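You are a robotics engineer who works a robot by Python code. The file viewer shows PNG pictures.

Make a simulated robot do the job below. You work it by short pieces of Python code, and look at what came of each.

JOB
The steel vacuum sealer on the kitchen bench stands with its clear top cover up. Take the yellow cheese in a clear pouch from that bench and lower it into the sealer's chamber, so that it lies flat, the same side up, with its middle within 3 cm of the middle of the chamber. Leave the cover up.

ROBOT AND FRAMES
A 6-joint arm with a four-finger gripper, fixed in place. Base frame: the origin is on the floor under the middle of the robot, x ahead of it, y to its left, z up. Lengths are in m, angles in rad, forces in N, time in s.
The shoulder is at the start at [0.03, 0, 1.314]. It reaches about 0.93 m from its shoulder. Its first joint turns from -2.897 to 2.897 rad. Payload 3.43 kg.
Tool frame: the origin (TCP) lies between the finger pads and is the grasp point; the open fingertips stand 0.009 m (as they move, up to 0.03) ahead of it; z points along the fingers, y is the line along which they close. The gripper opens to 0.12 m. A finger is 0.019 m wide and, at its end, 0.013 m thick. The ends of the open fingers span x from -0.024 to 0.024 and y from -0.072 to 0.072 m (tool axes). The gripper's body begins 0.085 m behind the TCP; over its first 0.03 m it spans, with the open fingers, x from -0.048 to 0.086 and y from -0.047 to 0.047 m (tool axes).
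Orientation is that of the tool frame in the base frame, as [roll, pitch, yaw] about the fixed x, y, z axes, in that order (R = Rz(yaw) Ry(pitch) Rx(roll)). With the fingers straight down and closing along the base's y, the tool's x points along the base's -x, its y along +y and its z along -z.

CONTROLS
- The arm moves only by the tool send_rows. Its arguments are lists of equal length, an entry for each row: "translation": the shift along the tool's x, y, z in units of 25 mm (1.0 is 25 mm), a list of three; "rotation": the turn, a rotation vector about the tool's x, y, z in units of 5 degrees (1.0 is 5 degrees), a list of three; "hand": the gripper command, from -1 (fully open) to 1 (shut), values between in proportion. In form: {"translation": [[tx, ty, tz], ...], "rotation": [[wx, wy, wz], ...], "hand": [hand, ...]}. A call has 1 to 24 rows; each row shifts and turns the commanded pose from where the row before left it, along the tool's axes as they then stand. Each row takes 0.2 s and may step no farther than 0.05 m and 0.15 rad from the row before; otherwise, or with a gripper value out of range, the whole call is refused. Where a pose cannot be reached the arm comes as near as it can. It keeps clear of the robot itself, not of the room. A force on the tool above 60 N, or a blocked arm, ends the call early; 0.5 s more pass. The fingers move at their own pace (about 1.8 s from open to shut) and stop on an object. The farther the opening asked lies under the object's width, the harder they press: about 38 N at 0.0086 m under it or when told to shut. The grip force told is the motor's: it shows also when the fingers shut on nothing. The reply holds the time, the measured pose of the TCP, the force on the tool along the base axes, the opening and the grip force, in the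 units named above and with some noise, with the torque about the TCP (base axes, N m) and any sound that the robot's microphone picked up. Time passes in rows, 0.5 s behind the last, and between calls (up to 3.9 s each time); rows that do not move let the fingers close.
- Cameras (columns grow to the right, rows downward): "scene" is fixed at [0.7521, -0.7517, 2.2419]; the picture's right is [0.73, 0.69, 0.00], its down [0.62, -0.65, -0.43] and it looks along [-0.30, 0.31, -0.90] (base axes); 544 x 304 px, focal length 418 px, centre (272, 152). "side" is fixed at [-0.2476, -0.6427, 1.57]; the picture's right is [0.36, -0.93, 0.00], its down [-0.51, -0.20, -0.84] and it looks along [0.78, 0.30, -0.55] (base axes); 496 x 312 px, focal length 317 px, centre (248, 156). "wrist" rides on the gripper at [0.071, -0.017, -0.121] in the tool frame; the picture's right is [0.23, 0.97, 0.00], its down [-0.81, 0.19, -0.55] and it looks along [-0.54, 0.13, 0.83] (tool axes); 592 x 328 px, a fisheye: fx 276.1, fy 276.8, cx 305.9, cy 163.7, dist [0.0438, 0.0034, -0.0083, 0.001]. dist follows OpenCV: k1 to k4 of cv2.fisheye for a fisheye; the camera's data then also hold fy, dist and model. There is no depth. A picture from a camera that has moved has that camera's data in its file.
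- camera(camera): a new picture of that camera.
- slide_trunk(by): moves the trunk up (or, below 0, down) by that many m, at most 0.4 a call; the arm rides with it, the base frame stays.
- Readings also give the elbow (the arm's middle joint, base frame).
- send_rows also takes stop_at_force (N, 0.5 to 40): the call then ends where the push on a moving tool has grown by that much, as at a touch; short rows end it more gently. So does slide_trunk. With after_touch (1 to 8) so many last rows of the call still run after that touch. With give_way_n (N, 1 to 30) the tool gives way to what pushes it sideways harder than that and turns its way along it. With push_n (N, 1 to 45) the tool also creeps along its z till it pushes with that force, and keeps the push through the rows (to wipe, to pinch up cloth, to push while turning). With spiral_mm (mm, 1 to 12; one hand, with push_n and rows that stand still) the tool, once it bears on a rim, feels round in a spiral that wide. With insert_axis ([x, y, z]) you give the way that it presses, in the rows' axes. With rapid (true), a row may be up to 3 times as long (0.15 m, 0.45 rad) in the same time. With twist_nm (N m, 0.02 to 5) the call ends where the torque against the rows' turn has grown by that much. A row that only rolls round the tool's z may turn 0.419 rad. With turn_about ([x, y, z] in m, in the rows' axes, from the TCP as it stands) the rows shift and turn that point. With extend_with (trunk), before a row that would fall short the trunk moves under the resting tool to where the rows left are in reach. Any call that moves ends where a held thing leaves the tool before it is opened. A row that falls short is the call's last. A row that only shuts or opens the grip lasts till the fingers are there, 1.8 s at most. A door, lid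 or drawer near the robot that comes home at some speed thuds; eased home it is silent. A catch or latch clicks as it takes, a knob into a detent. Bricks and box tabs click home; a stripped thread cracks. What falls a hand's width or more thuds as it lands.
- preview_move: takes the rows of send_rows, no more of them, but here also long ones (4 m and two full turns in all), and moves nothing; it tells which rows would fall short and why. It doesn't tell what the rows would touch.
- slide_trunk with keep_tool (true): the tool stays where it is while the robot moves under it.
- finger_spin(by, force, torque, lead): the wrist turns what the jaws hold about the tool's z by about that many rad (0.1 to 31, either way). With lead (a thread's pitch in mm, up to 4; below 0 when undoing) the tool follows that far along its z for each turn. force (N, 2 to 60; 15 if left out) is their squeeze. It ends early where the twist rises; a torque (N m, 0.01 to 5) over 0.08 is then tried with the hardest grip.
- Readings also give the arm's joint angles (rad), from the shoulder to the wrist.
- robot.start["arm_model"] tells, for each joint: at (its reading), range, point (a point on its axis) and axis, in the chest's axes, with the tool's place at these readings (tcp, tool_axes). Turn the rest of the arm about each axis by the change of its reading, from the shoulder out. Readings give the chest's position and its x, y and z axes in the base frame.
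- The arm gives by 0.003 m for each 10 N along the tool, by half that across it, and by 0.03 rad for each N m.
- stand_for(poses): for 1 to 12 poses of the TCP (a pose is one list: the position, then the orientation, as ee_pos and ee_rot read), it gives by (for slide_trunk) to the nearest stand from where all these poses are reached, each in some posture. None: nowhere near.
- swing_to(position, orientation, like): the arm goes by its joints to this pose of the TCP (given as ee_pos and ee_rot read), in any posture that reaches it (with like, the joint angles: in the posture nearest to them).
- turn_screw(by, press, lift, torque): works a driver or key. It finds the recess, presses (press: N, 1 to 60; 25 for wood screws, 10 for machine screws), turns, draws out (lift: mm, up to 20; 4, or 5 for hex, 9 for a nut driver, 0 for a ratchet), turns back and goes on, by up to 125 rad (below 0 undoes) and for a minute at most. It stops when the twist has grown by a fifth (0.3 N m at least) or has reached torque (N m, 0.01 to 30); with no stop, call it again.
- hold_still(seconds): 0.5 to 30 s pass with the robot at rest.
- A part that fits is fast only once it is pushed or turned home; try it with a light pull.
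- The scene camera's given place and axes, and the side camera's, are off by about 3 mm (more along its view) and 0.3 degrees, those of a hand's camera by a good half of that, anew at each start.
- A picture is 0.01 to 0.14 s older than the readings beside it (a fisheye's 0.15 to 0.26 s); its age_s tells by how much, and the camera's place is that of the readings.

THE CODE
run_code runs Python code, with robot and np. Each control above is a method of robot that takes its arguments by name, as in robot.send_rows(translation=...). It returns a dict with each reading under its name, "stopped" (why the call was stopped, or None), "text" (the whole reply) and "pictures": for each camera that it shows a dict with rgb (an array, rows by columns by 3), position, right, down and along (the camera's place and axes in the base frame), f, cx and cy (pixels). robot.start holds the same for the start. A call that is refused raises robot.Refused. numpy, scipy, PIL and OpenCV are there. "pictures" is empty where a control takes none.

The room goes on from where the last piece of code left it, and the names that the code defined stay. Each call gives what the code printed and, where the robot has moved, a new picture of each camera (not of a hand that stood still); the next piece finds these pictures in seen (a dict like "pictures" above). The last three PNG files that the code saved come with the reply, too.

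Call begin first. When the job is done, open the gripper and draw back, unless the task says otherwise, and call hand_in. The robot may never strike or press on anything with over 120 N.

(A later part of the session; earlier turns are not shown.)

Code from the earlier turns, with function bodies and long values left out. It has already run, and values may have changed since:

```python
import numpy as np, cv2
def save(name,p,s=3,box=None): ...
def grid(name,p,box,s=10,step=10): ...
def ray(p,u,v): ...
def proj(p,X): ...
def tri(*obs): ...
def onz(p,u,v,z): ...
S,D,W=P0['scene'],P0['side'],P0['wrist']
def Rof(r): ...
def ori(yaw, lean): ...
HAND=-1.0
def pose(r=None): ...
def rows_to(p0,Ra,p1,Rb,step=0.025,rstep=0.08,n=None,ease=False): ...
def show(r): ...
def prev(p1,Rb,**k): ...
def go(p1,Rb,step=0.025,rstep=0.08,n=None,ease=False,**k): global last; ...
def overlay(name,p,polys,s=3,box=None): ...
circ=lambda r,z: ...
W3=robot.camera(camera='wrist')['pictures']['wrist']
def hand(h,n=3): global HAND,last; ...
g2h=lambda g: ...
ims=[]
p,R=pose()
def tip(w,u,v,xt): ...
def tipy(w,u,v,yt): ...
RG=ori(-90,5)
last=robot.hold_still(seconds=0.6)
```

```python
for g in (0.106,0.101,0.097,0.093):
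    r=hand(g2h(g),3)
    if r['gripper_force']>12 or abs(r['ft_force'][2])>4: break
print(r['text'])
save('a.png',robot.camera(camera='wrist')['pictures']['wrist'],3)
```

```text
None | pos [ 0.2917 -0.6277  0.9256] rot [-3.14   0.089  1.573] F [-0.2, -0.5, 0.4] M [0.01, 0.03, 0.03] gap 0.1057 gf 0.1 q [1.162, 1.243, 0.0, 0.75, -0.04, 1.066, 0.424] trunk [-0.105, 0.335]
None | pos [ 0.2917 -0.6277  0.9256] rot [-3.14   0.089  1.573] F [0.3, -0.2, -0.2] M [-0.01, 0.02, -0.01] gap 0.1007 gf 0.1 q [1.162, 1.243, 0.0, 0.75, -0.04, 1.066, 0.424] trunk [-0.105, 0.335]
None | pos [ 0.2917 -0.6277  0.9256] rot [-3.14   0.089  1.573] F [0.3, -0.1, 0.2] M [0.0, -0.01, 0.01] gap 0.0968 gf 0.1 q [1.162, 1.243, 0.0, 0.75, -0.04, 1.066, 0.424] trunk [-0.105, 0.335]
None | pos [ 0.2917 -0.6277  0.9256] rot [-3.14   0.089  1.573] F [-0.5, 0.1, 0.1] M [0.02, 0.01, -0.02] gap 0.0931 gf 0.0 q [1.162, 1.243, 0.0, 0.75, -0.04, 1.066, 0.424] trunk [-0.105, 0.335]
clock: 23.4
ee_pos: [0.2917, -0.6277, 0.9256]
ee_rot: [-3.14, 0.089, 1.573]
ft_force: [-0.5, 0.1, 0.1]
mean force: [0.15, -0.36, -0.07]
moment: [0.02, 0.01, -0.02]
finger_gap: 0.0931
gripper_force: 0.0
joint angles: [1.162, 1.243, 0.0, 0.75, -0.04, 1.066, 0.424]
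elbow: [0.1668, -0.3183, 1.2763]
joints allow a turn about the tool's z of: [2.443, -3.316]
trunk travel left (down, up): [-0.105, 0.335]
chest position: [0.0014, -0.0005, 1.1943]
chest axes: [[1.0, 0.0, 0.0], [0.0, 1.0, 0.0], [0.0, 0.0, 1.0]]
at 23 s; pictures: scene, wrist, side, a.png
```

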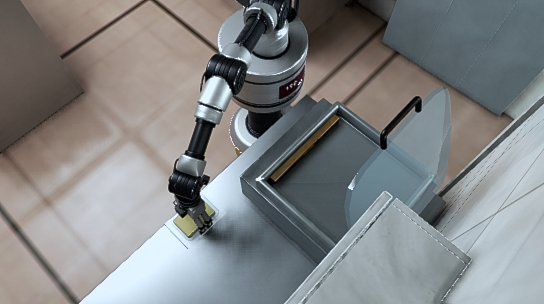

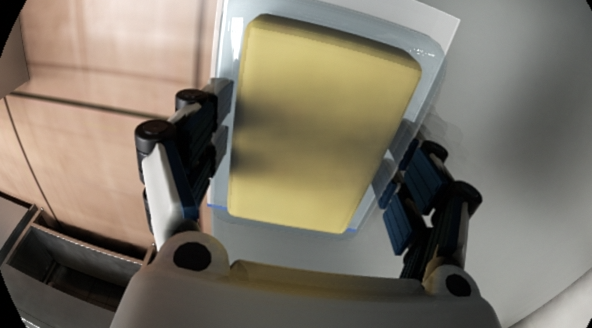

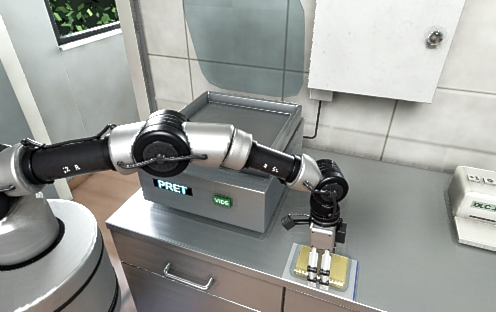

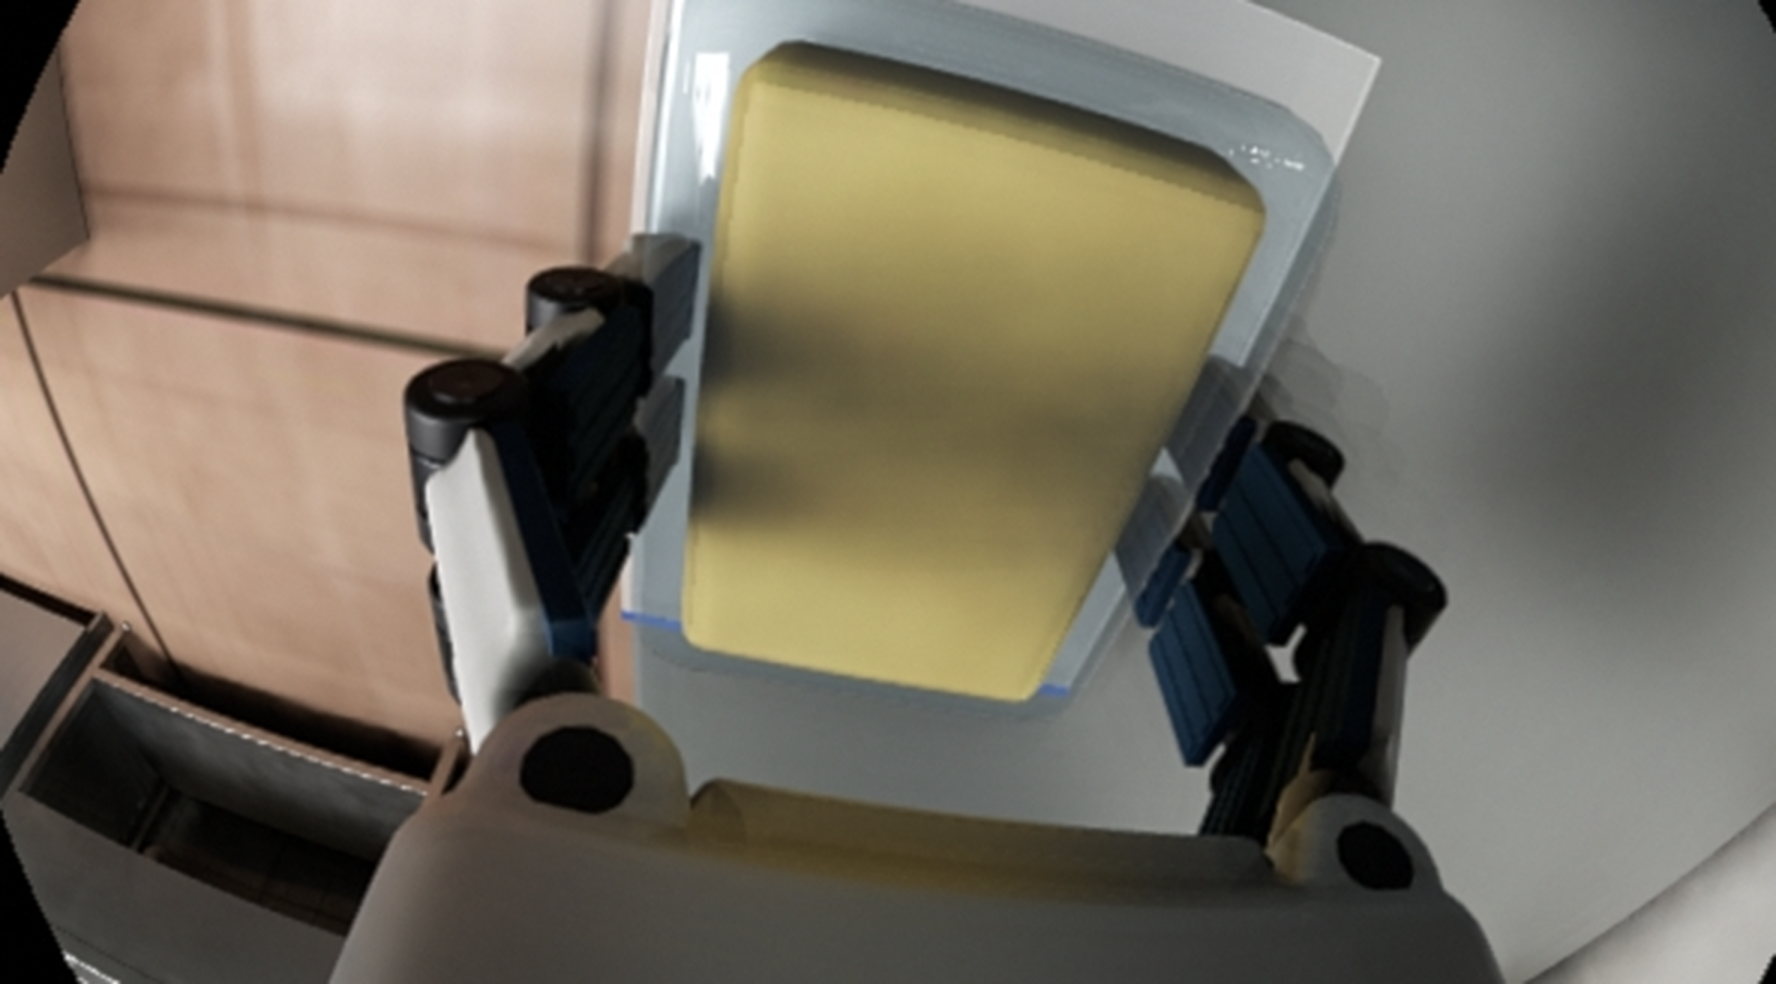

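```python
go([0.2917,-0.6277,0.9287],RG,n=2)
for g in (0.087,0.083,0.079,0.075):
    r=hand(g2h(g),4)
    if r['gripper_force']>14 or abs(r['ft_force'][2])>4: break
print(r['text'])
save('a.png',robot.camera(camera='wrist')['pictures']['wrist'],3)
```

```text
None | pos [ 0.2926 -0.6276  0.9281] rot [-3.14   0.089  1.573] F [-0.4, -0.2, -0.6] M [0.02, -0.02, 0.04] gap 0.0931 gf 0.1 q [1.162, 1.244, 0.0, 0.742, -0.04, 1.077, 0.424] trunk [-0.105, 0.335]
None | pos [ 0.2927 -0.6275  0.9279] rot [-3.14   0.087  1.573] F [-0.4, -0.3, 0.1] M [-0.02, 0.01, -0.01] gap 0.0869 gf 0.0 q [1.162, 1.244, 0.0, 0.74, -0.04, 1.077, 0.426] trunk [-0.105, 0.335]
None | pos [ 0.2926 -0.6275  0.9281] rot [-3.14   0.087  1.573] F [0.3, -0.4, -0.7] M [0.0, -0.01, 0.01] gap 0.0827 gf 0.0 q [1.162, 1.244, 0.0, 0.74, -0.04, 1.077, 0.424] trunk [-0.105, 0.335]
None | pos [ 0.2912 -0.6277  0.9287] rot [-3.139  0.087  1.573] F [-1.5, -1.5, 2.7] M [0.03, 0.1, -0.01] gap 0.0793 gf 1.8 q [1.162, 1.243, 0.0, 0.74, -0.04, 1.079, 0.424] trunk [-0.105, 0.335]
None | pos [ 0.2912 -0.6282  0.9295] rot [-3.14   0.087  1.573] F [-0.7, -0.4, 3.6] M [0.03, -0.01, -0.01] gap 0.0751 gf 4.2 q [1.162, 1.243, 0.0, 0.74, -0.04, 1.08, 0.424] trunk [-0.105, 0.335]
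clock: 28.6
ee_pos: [0.2912, -0.6282, 0.9295]
ee_rot: [-3.14, 0.087, 1.573]
ft_force: [-0.7, -0.4, 3.6]
mean force: [-0.5, -0.25, 3.54]
moment: [0.03, -0.01, -0.01]
finger_gap: 0.0751
gripper_force: 4.2
joint angles: [1.162, 1.243, 0.0, 0.74, -0.04, 1.08, 0.424]
elbow: [0.1678, -0.3197, 1.2703]
joints allow a turn about the tool's z of: [2.443, -3.316]
trunk travel left (down, up): [-0.105, 0.335]
chest position: [0.0012, -0.0002, 1.1943]
chest axes: [[1.0, 0.0, 0.0002], [0.0, 1.0, -0.0003], [-0.0002, 0.0003, 1.0]]
at 29 s; pictures: scene, wrist, side, a.png
```

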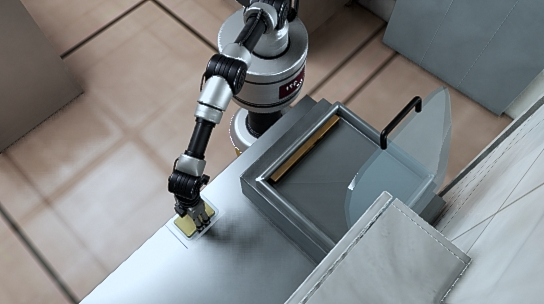

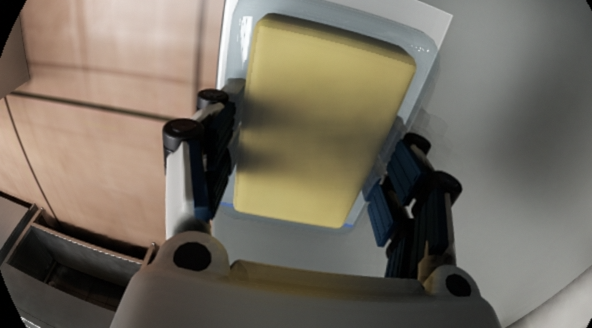

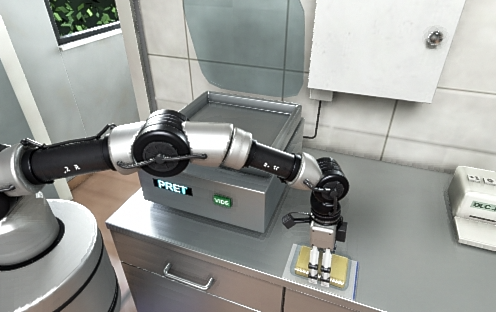

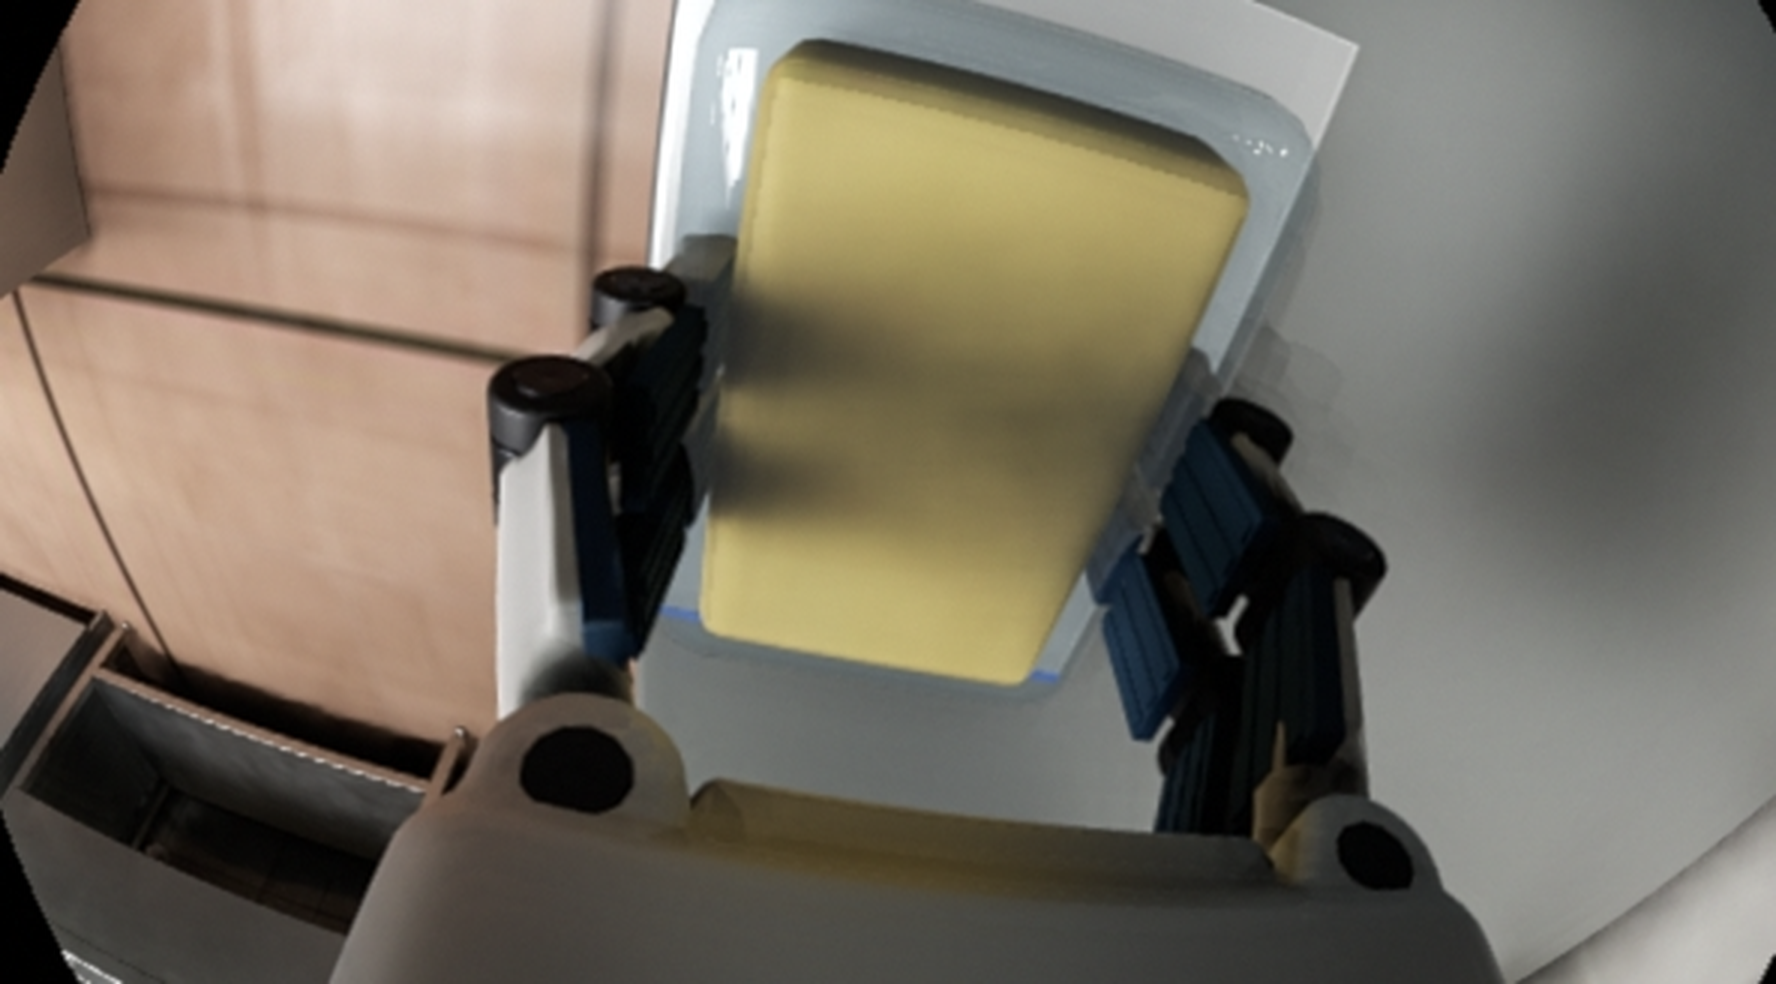

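```python
p,R=pose()
last=robot.send_rows(translation=[[0,0,-0.04]],rotation=[[0,0,0]],hand=[HAND]); show(last)
for g in (0.0715,0.068):
    r=hand(g2h(g),4)
    if r['gripper_force']>14 or abs(r['ft_force'][2])>8: break
print(r['text'])
save('a.png',robot.camera(camera='wrist')['pictures']['wrist'],3)
```

```text
None | pos [ 0.2912 -0.6282  0.9295] rot [-3.14   0.087  1.573] F [-0.5, 0.0, 3.1] M [-0.06, -0.07, 0.02] gap 0.0751 gf 4.4 q [1.162, 1.243, 0.0, 0.74, -0.04, 1.08, 0.424] trunk [-0.105, 0.335]
None | pos [ 0.2912 -0.6281  0.93  ] rot [-3.14   0.087  1.573] F [-0.2, -0.4, 2.1] M [0.06, -0.02, 0.01] gap 0.0734 gf 6.3 q [1.162, 1.239, 0.0, 0.744, -0.04, 1.079, 0.424] trunk [-0.105, 0.335]
None | pos [ 0.2923 -0.6287  0.9311] rot [-3.14   0.089  1.573] F [-0.4, -0.1, 2.9] M [-0.19, -0.01, -0.04] gap 0.0703 gf 12.8 q [1.162, 1.239, 0.0, 0.744, -0.04, 1.079, 0.424] trunk [-0.105, 0.335]
clock: 31.5
ee_pos: [0.2923, -0.6287, 0.9311]
ee_rot: [-3.14, 0.089, 1.573]
ft_force: [-0.4, -0.1, 2.9]
mean force: [0.4, -0.08, 2.93]
moment: [-0.19, -0.01, -0.04]
finger_gap: 0.0703
gripper_force: 12.8
joint angles: [1.162, 1.239, 0.0, 0.744, -0.04, 1.079, 0.424]
elbow: [0.1694, -0.319, 1.2749]
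joints allow a turn about the tool's z of: [2.443, -3.316]
trunk travel left (down, up): [-0.105, 0.335]
chest position: [0.0013, -0.0002, 1.1943]
chest axes: [[1.0, 0.0, 0.0001], [0.0, 1.0, -0.0002], [-0.0001, 0.0002, 1.0]]
at 32 s; pictures: scene, wrist, side, a.png
```

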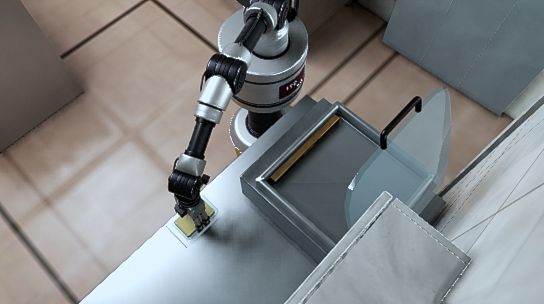

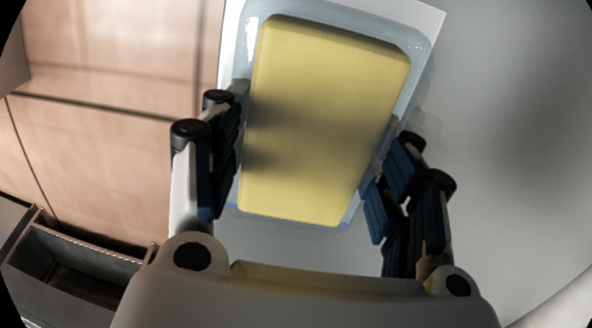

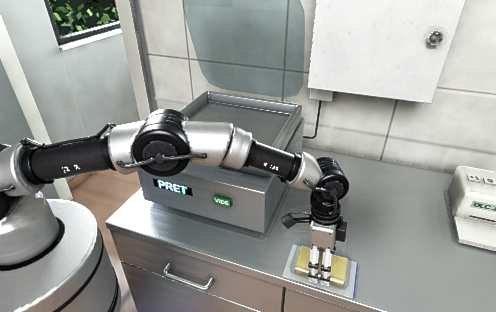

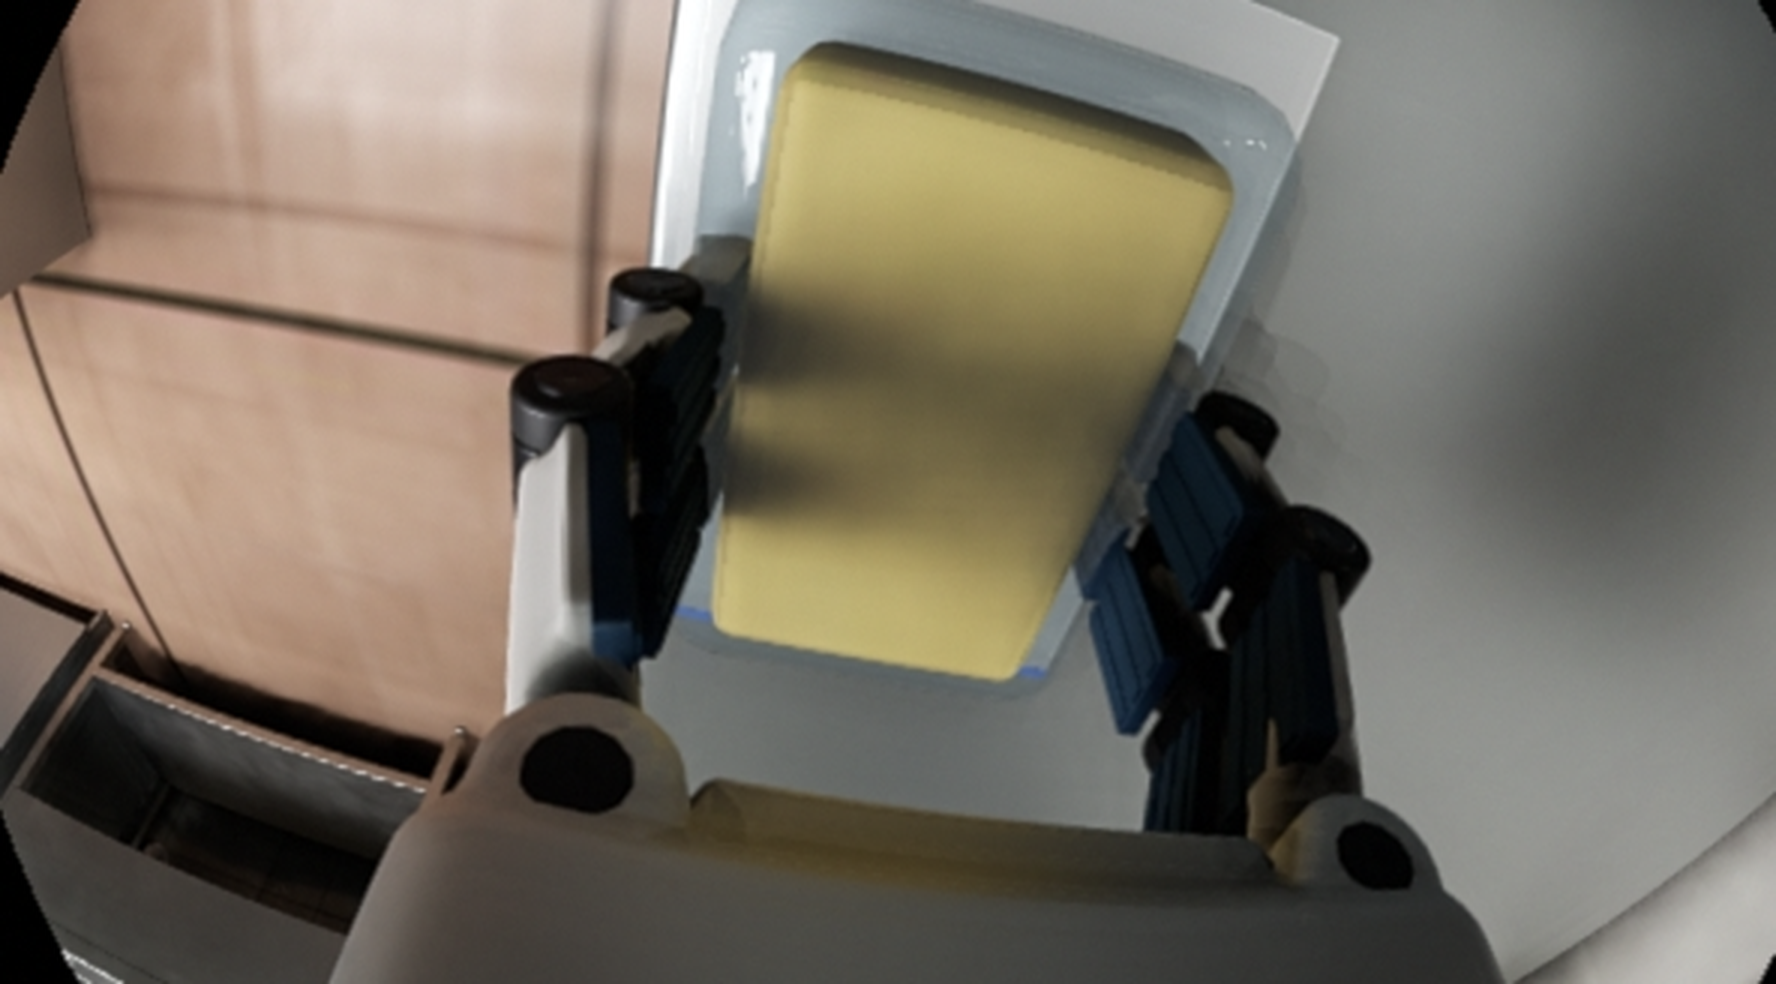

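```python
p,R=pose(); PG=p.copy()
go(p+[0,0,0.02],RG,step=0.004)
last=robot.hold_still(seconds=1.0); show(last)
WA=robot.camera(camera='wrist')['pictures']['wrist']
save('a.png',WA,3)
grid('b.png',robot.camera(camera='side')['pictures']['side'],(260,190,380,312),9)
```

```text
None | pos [ 0.2922 -0.6272  0.9487] rot [-3.14   0.087  1.573] F [0.2, 0.4, -2.7] M [0.02, 0.0, -0.04] gap 0.0703 gf 11.7 q [1.162, 1.204, 0.0, 0.757, -0.038, 1.1, 0.424] trunk [-0.105, 0.335]
None | pos [ 0.2923 -0.6272  0.9483] rot [-3.14   0.087  1.573] F [-0.4, -0.4, -2.8] M [0.0, 0.0, 0.0] gap 0.0703 gf 11.8 q [1.162, 1.204, 0.0, 0.757, -0.038, 1.1, 0.424] trunk [-0.105, 0.335]
at 34 s; pictures: scene, wrist, side, a.png, b.png
```

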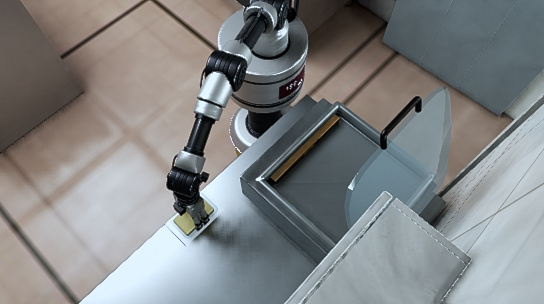

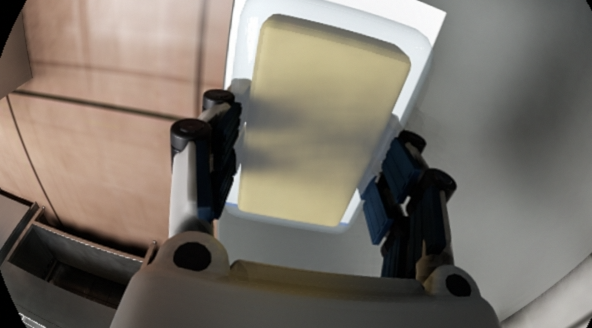

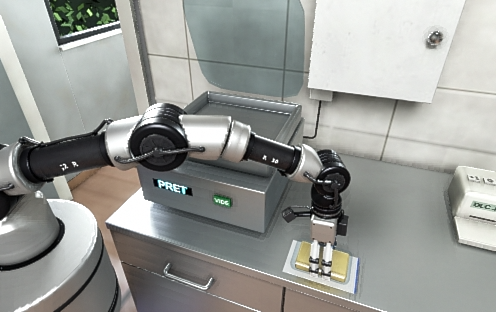

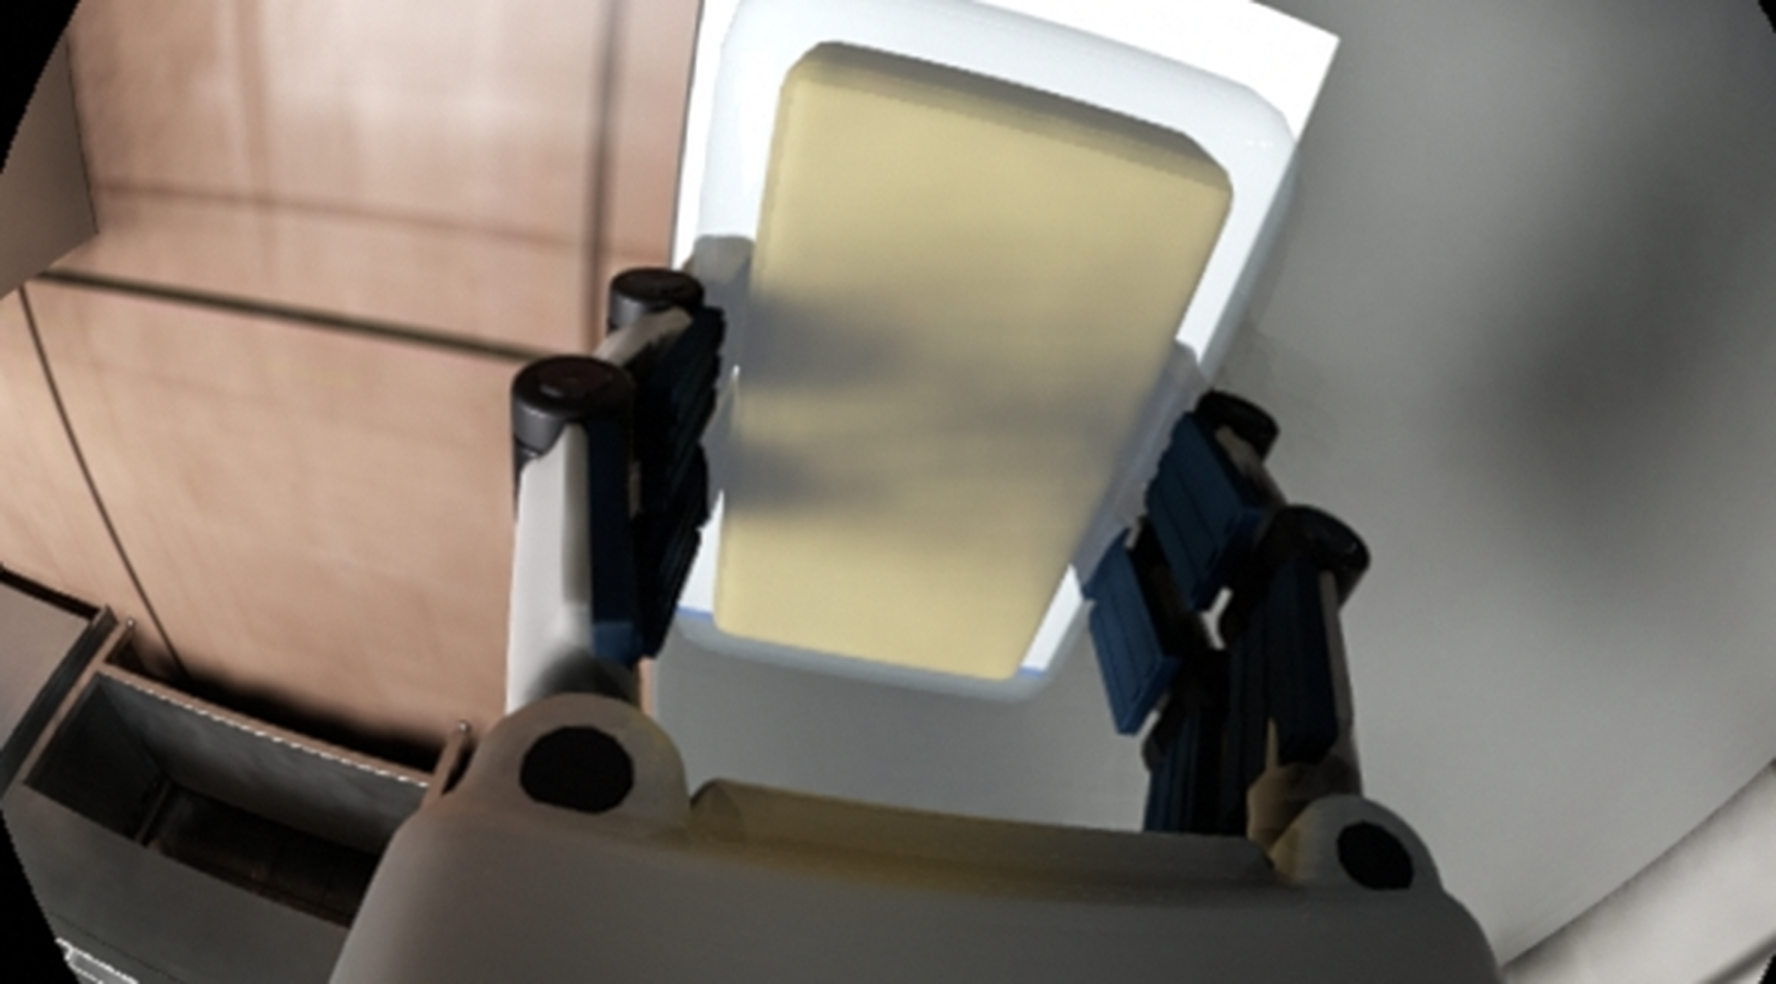

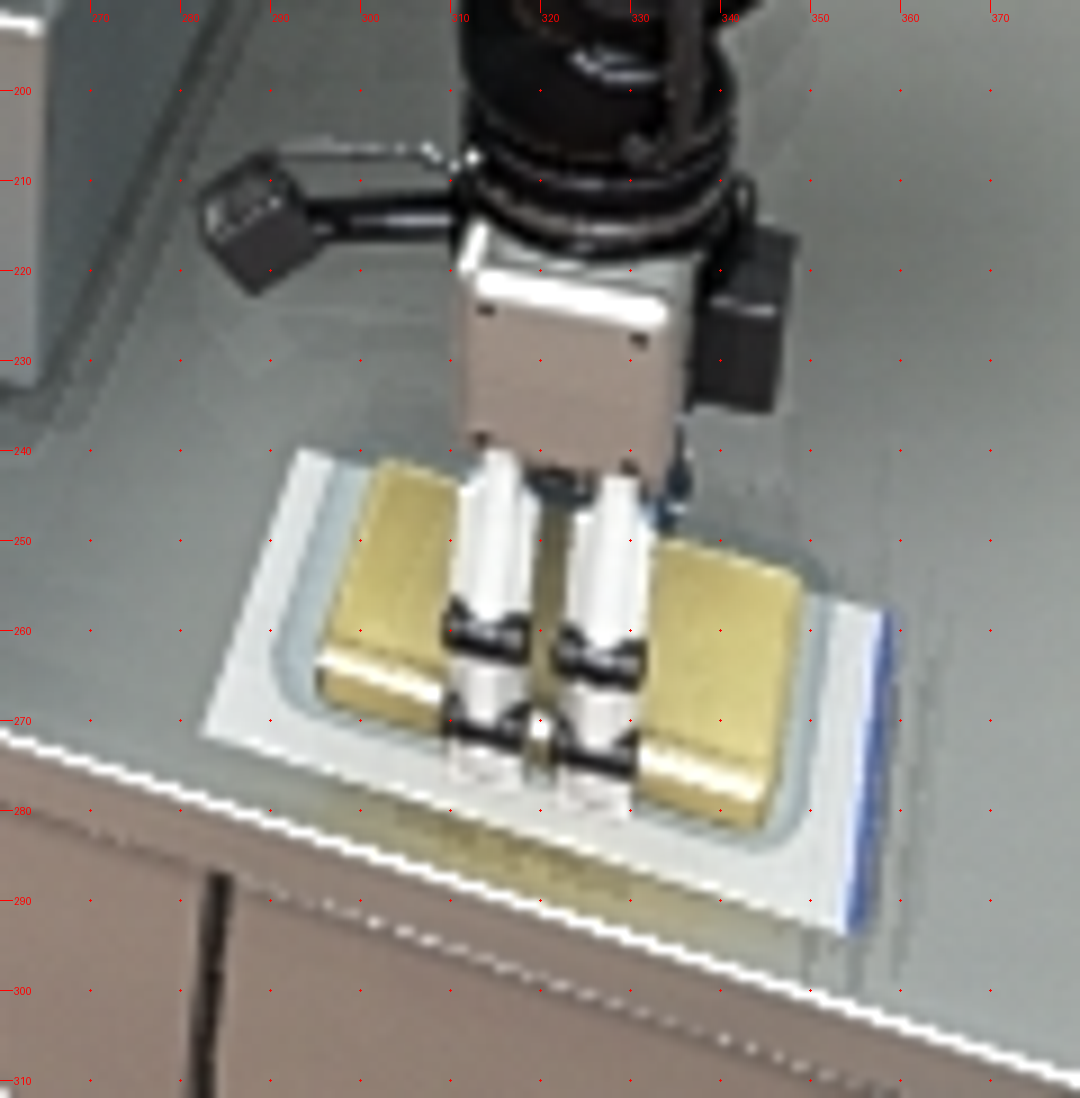

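```python
T,Wv=rows_to(*pose(),[0.305,-0.605,1.19],RG,step=0.014)
t=robot.preview_move(translation=T,rotation=Wv,hand=[HAND]*len(T))['text']; print(t)
if 'every row is in reach' in t:
    go([0.305,-0.605,1.19],RG,step=0.014,ease=True)
    RP=ori(0,5)
    prev([0.49,-0.30,1.19],RP,n=24)
```

```text
would fall short: row 18 (row 18: the arm is stretched; short by 0.011 m and 0.0 rad; the last pose is in reach with the trunk moved by 0.05 m; with extend_with the robot looks for a place from which the rows are in reach)
at 34 s; pictures: scene, wrist, side
```

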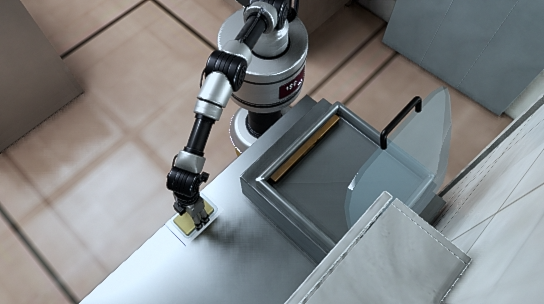

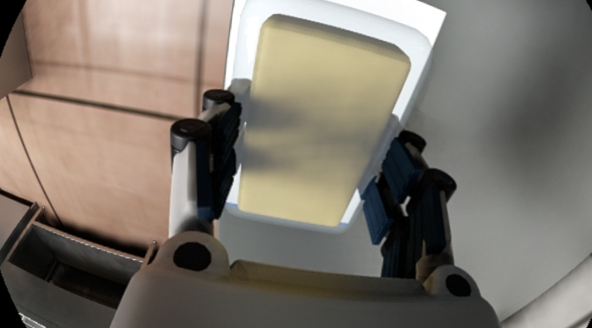

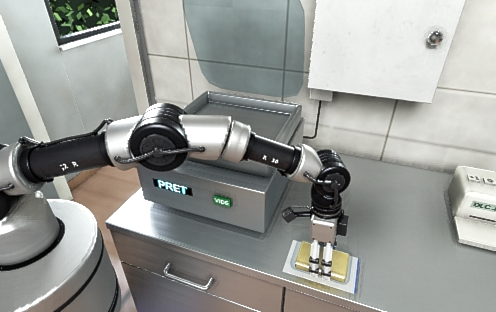

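```python
go([0.297,-0.605,1.07],RG,step=0.012,ease=True)
last=robot.slide_trunk(by=0.12); show(last)
RP=ori(0,5)
prev([0.49,-0.30,1.19],RP,n=24)
print(robot.stand_for(poses=[[0.596,-0.264,1.10]+RP.as_euler('xyz').tolist(),[0.596,-0.264,1.16]+RP.as_euler('xyz').tolist()])['text'])
```

```text
None | pos [ 0.2966 -0.6057  1.071 ] rot [3.136 0.081 1.563] F [-0.8, -0.5, -3.6] M [0.0, 0.01, 0.01] gap 0.0703 gf 12.4 q [1.145, 0.993, 0.0, 0.808, -0.03, 1.265, 0.442] trunk [-0.105, 0.335]
None | pos [ 0.2966 -0.6067  1.1898] rot [3.135 0.082 1.564] F [-0.1, -1.0, -3.2] M [0.0, -0.05, 0.02] gap 0.0703 gf 11.6 q [1.145, 0.995, 0.0, 0.808, -0.03, 1.264, 0.44] trunk [-0.225, 0.215]
24 every row is in reach
by: 0.0
at 39 s; pictures: scene, wrist, side
```

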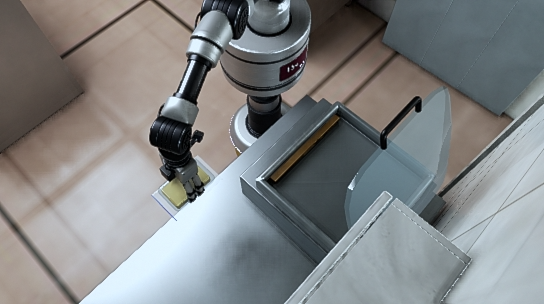

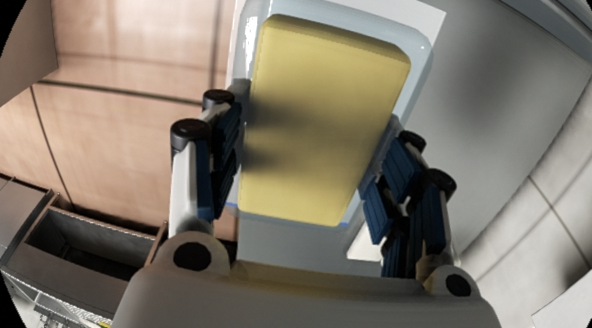

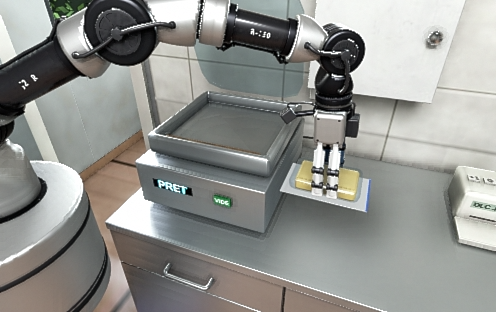

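```python
go([0.50,-0.275,1.185],RP,n=24,ease=True)
last=robot.hold_still(seconds=0.6); show(last)
WB=robot.camera(camera='wrist')['pictures']['wrist']
save('a.png',WB,3)
save('b.png',robot.camera(camera='scene')['pictures']['scene'],3)
save('c.png',robot.camera(camera='side')['pictures']['side'],3)
```

```text
None | pos [ 0.4991 -0.2724  1.1856] rot [-3.135  0.085  3.14 ] F [-0.2, -0.1, -2.6] M [0.02, -0.05, 0.0] gap 0.0703 gf 11.6 q [0.546, 0.604, 0.0, 1.56, 0.051, 0.901, -0.574] trunk [-0.225, 0.215]
None | pos [ 0.4983 -0.2731  1.1852] rot [-3.135  0.087  3.14 ] F [1.0, 0.0, -3.5] M [0.0, -0.01, -0.01] gap 0.0703 gf 12.0 q [0.546, 0.606, 0.0, 1.557, 0.051, 0.901, -0.574] trunk [-0.225, 0.215]
at 45 s; pictures: scene, wrist, side, a.png, b.png, c.png
```

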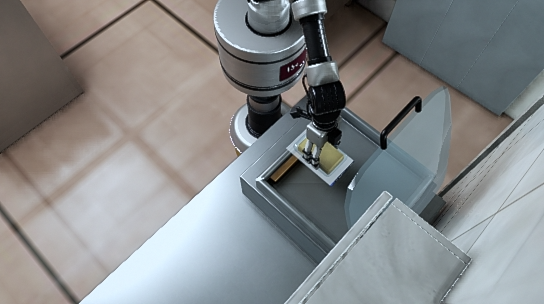

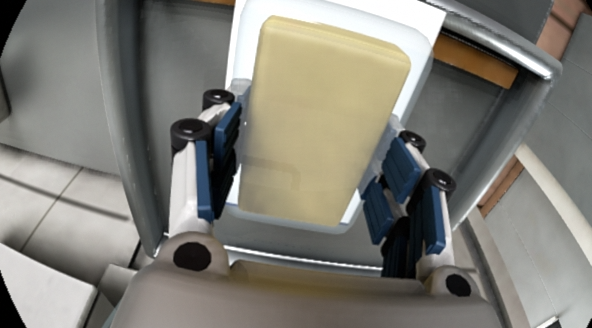

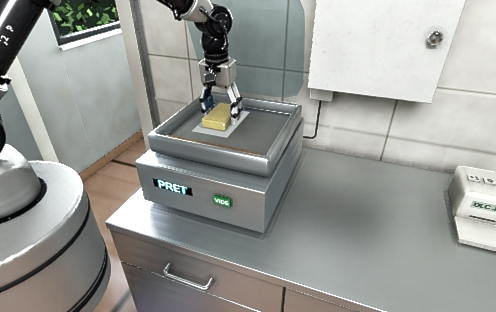

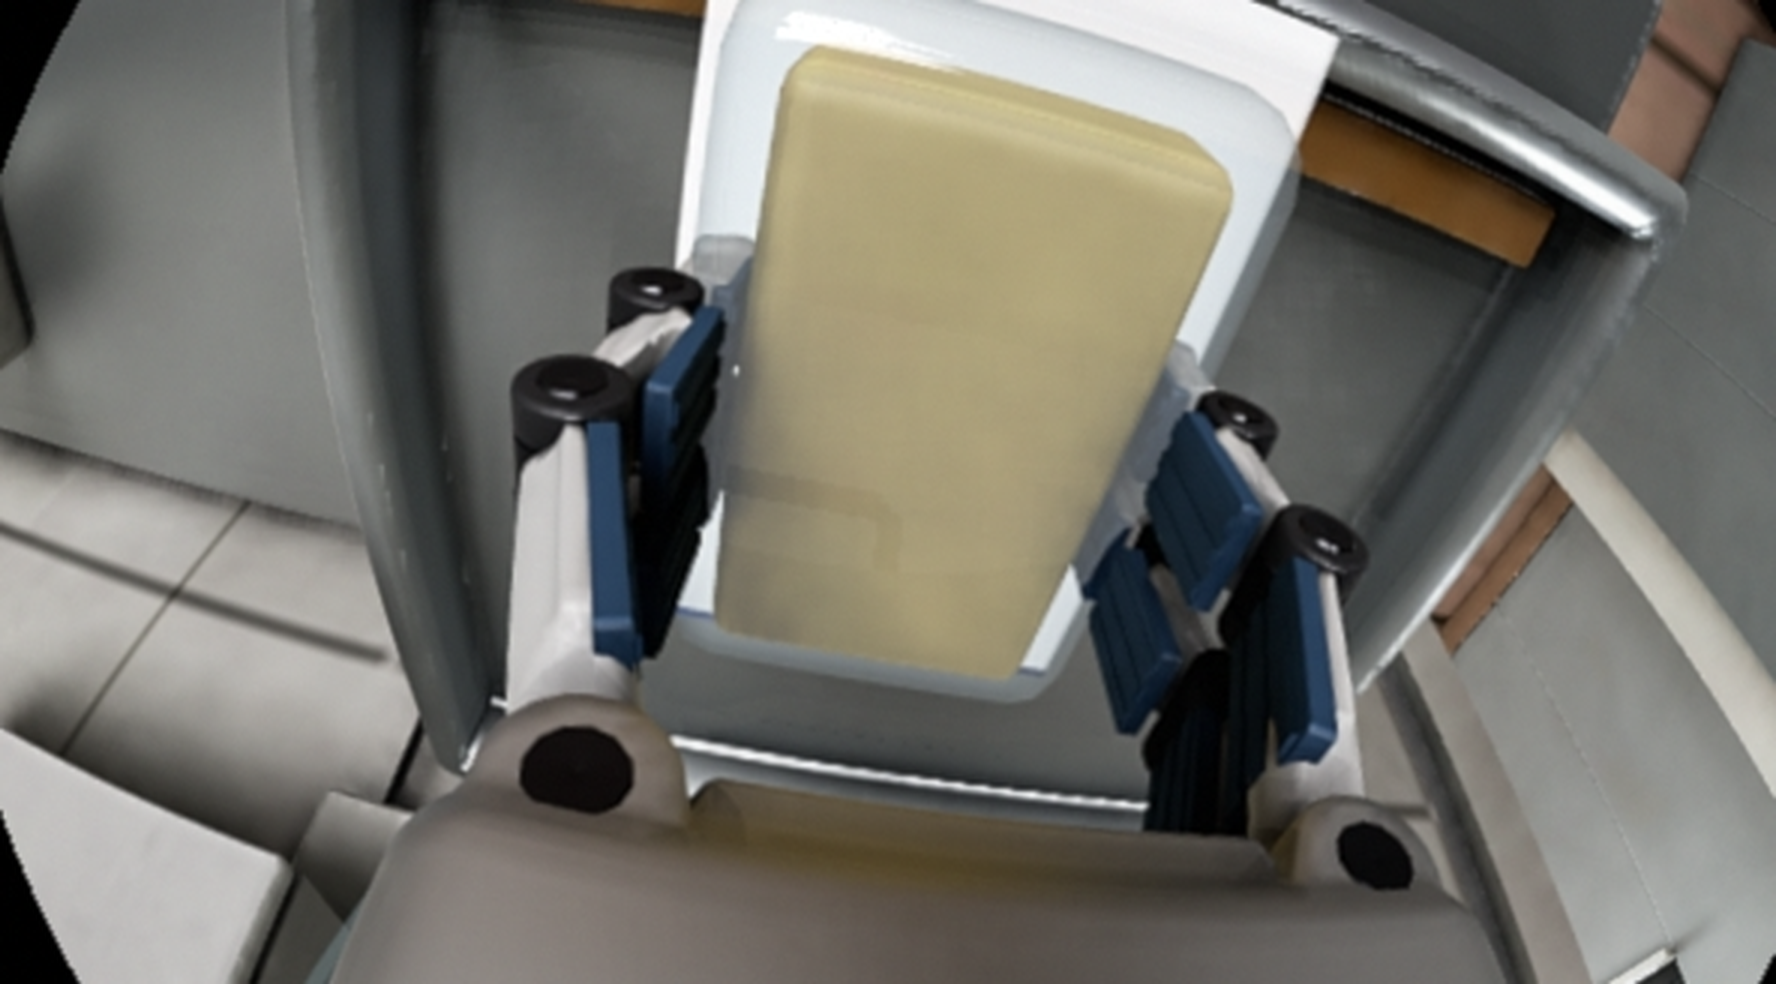

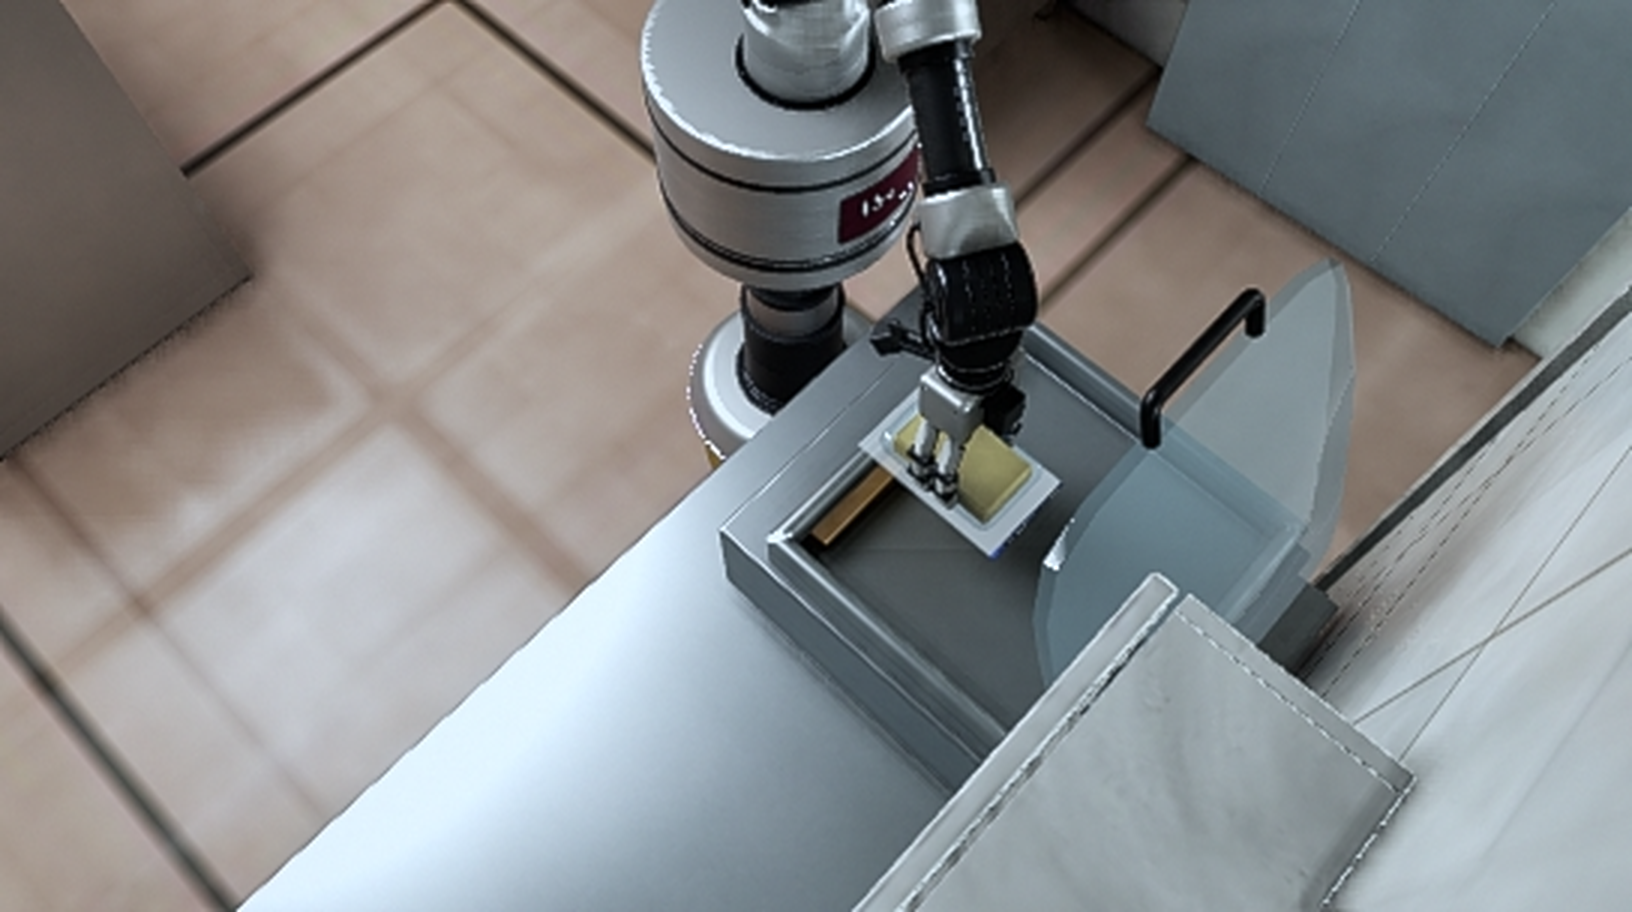

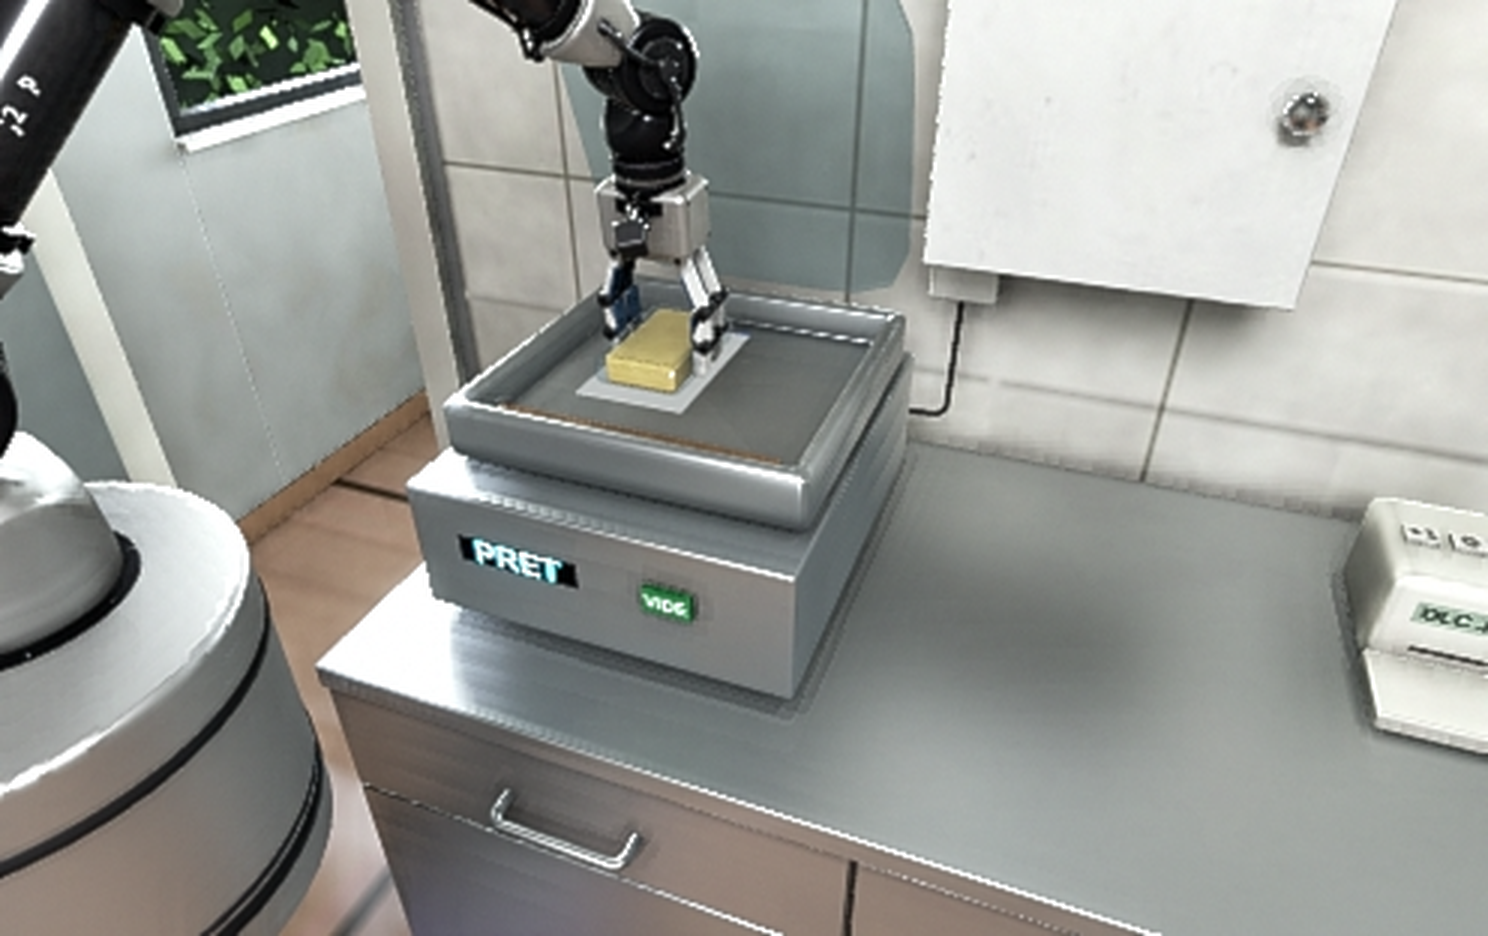

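```python
print('rim FL',tri((W,476,134),(WB,551,77)),tri((D,152,133),(WB,551,77)))
print('rim BR',tri((W,239,245),(WB,154,256.5)),tri((D,298.5,104.5),(WB,154,256.5)))
print('bar L',tri((W,454.5,141),(WB,509.3,89.3)))
for z in (1.105,1.11,1.115):
    c=[onz(W,*uv,z) for uv in [(262,73),(476,134),(395,266),(239,245)]]
    d=[onz(D,*uv,z) for uv in [(267,158),(152,133),(207.5,91.5),(298.5,104.5)]]
    print(z,np.mean(c,0),np.mean(d,0),onz(WB,551,77,z),onz(WB,154,256.5,z))
    print(np.array(c)[:,:2].tolist())
```

```text
rim FL (array([ 0.417 , -0.0878,  1.1209]), [0.0003, 0.0003]) (array([ 0.4173, -0.0842,  1.1163]), [0.0013, 0.0013])
rim BR (array([ 0.7803, -0.4348,  1.1113]), [0.0019, 0.0019]) (array([ 0.7912, -0.4377,  1.1074]), [0.0002, 0.0002])
bar L (array([ 0.4451, -0.1107,  1.1066]), [0.0002, 0.0002])
1.105 [ 0.60215 -0.25455  1.105  ] [ 0.611375 -0.25615   1.105   ] [ 0.4173 -0.0695  1.105 ] [ 0.7962 -0.4397  1.105 ]
[[0.4156, -0.439], [0.4218, -0.0744], [0.7854, -0.0685], [0.7858, -0.4363]]
1.11 [ 0.598175 -0.256475  1.11    ] [ 0.60215 -0.2603   1.11   ] [ 0.4173 -0.0751  1.11  ] [ 0.7864 -0.4358  1.11  ]
[[0.4141, -0.4385], [0.4202, -0.0787], [0.779, -0.0729], [0.7794, -0.4358]]
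1.115 [ 0.59425 -0.2585   1.115  ] [ 0.592925 -0.26445   1.115   ] [ 0.4172 -0.0807  1.115 ] [ 0.7766 -0.4319  1.115 ]
[[0.4126, -0.4381], [0.4187, -0.0831], [0.7727, -0.0774], [0.773, -0.4354]]
at 45 s; pictures: none, as the robot has not moved
```

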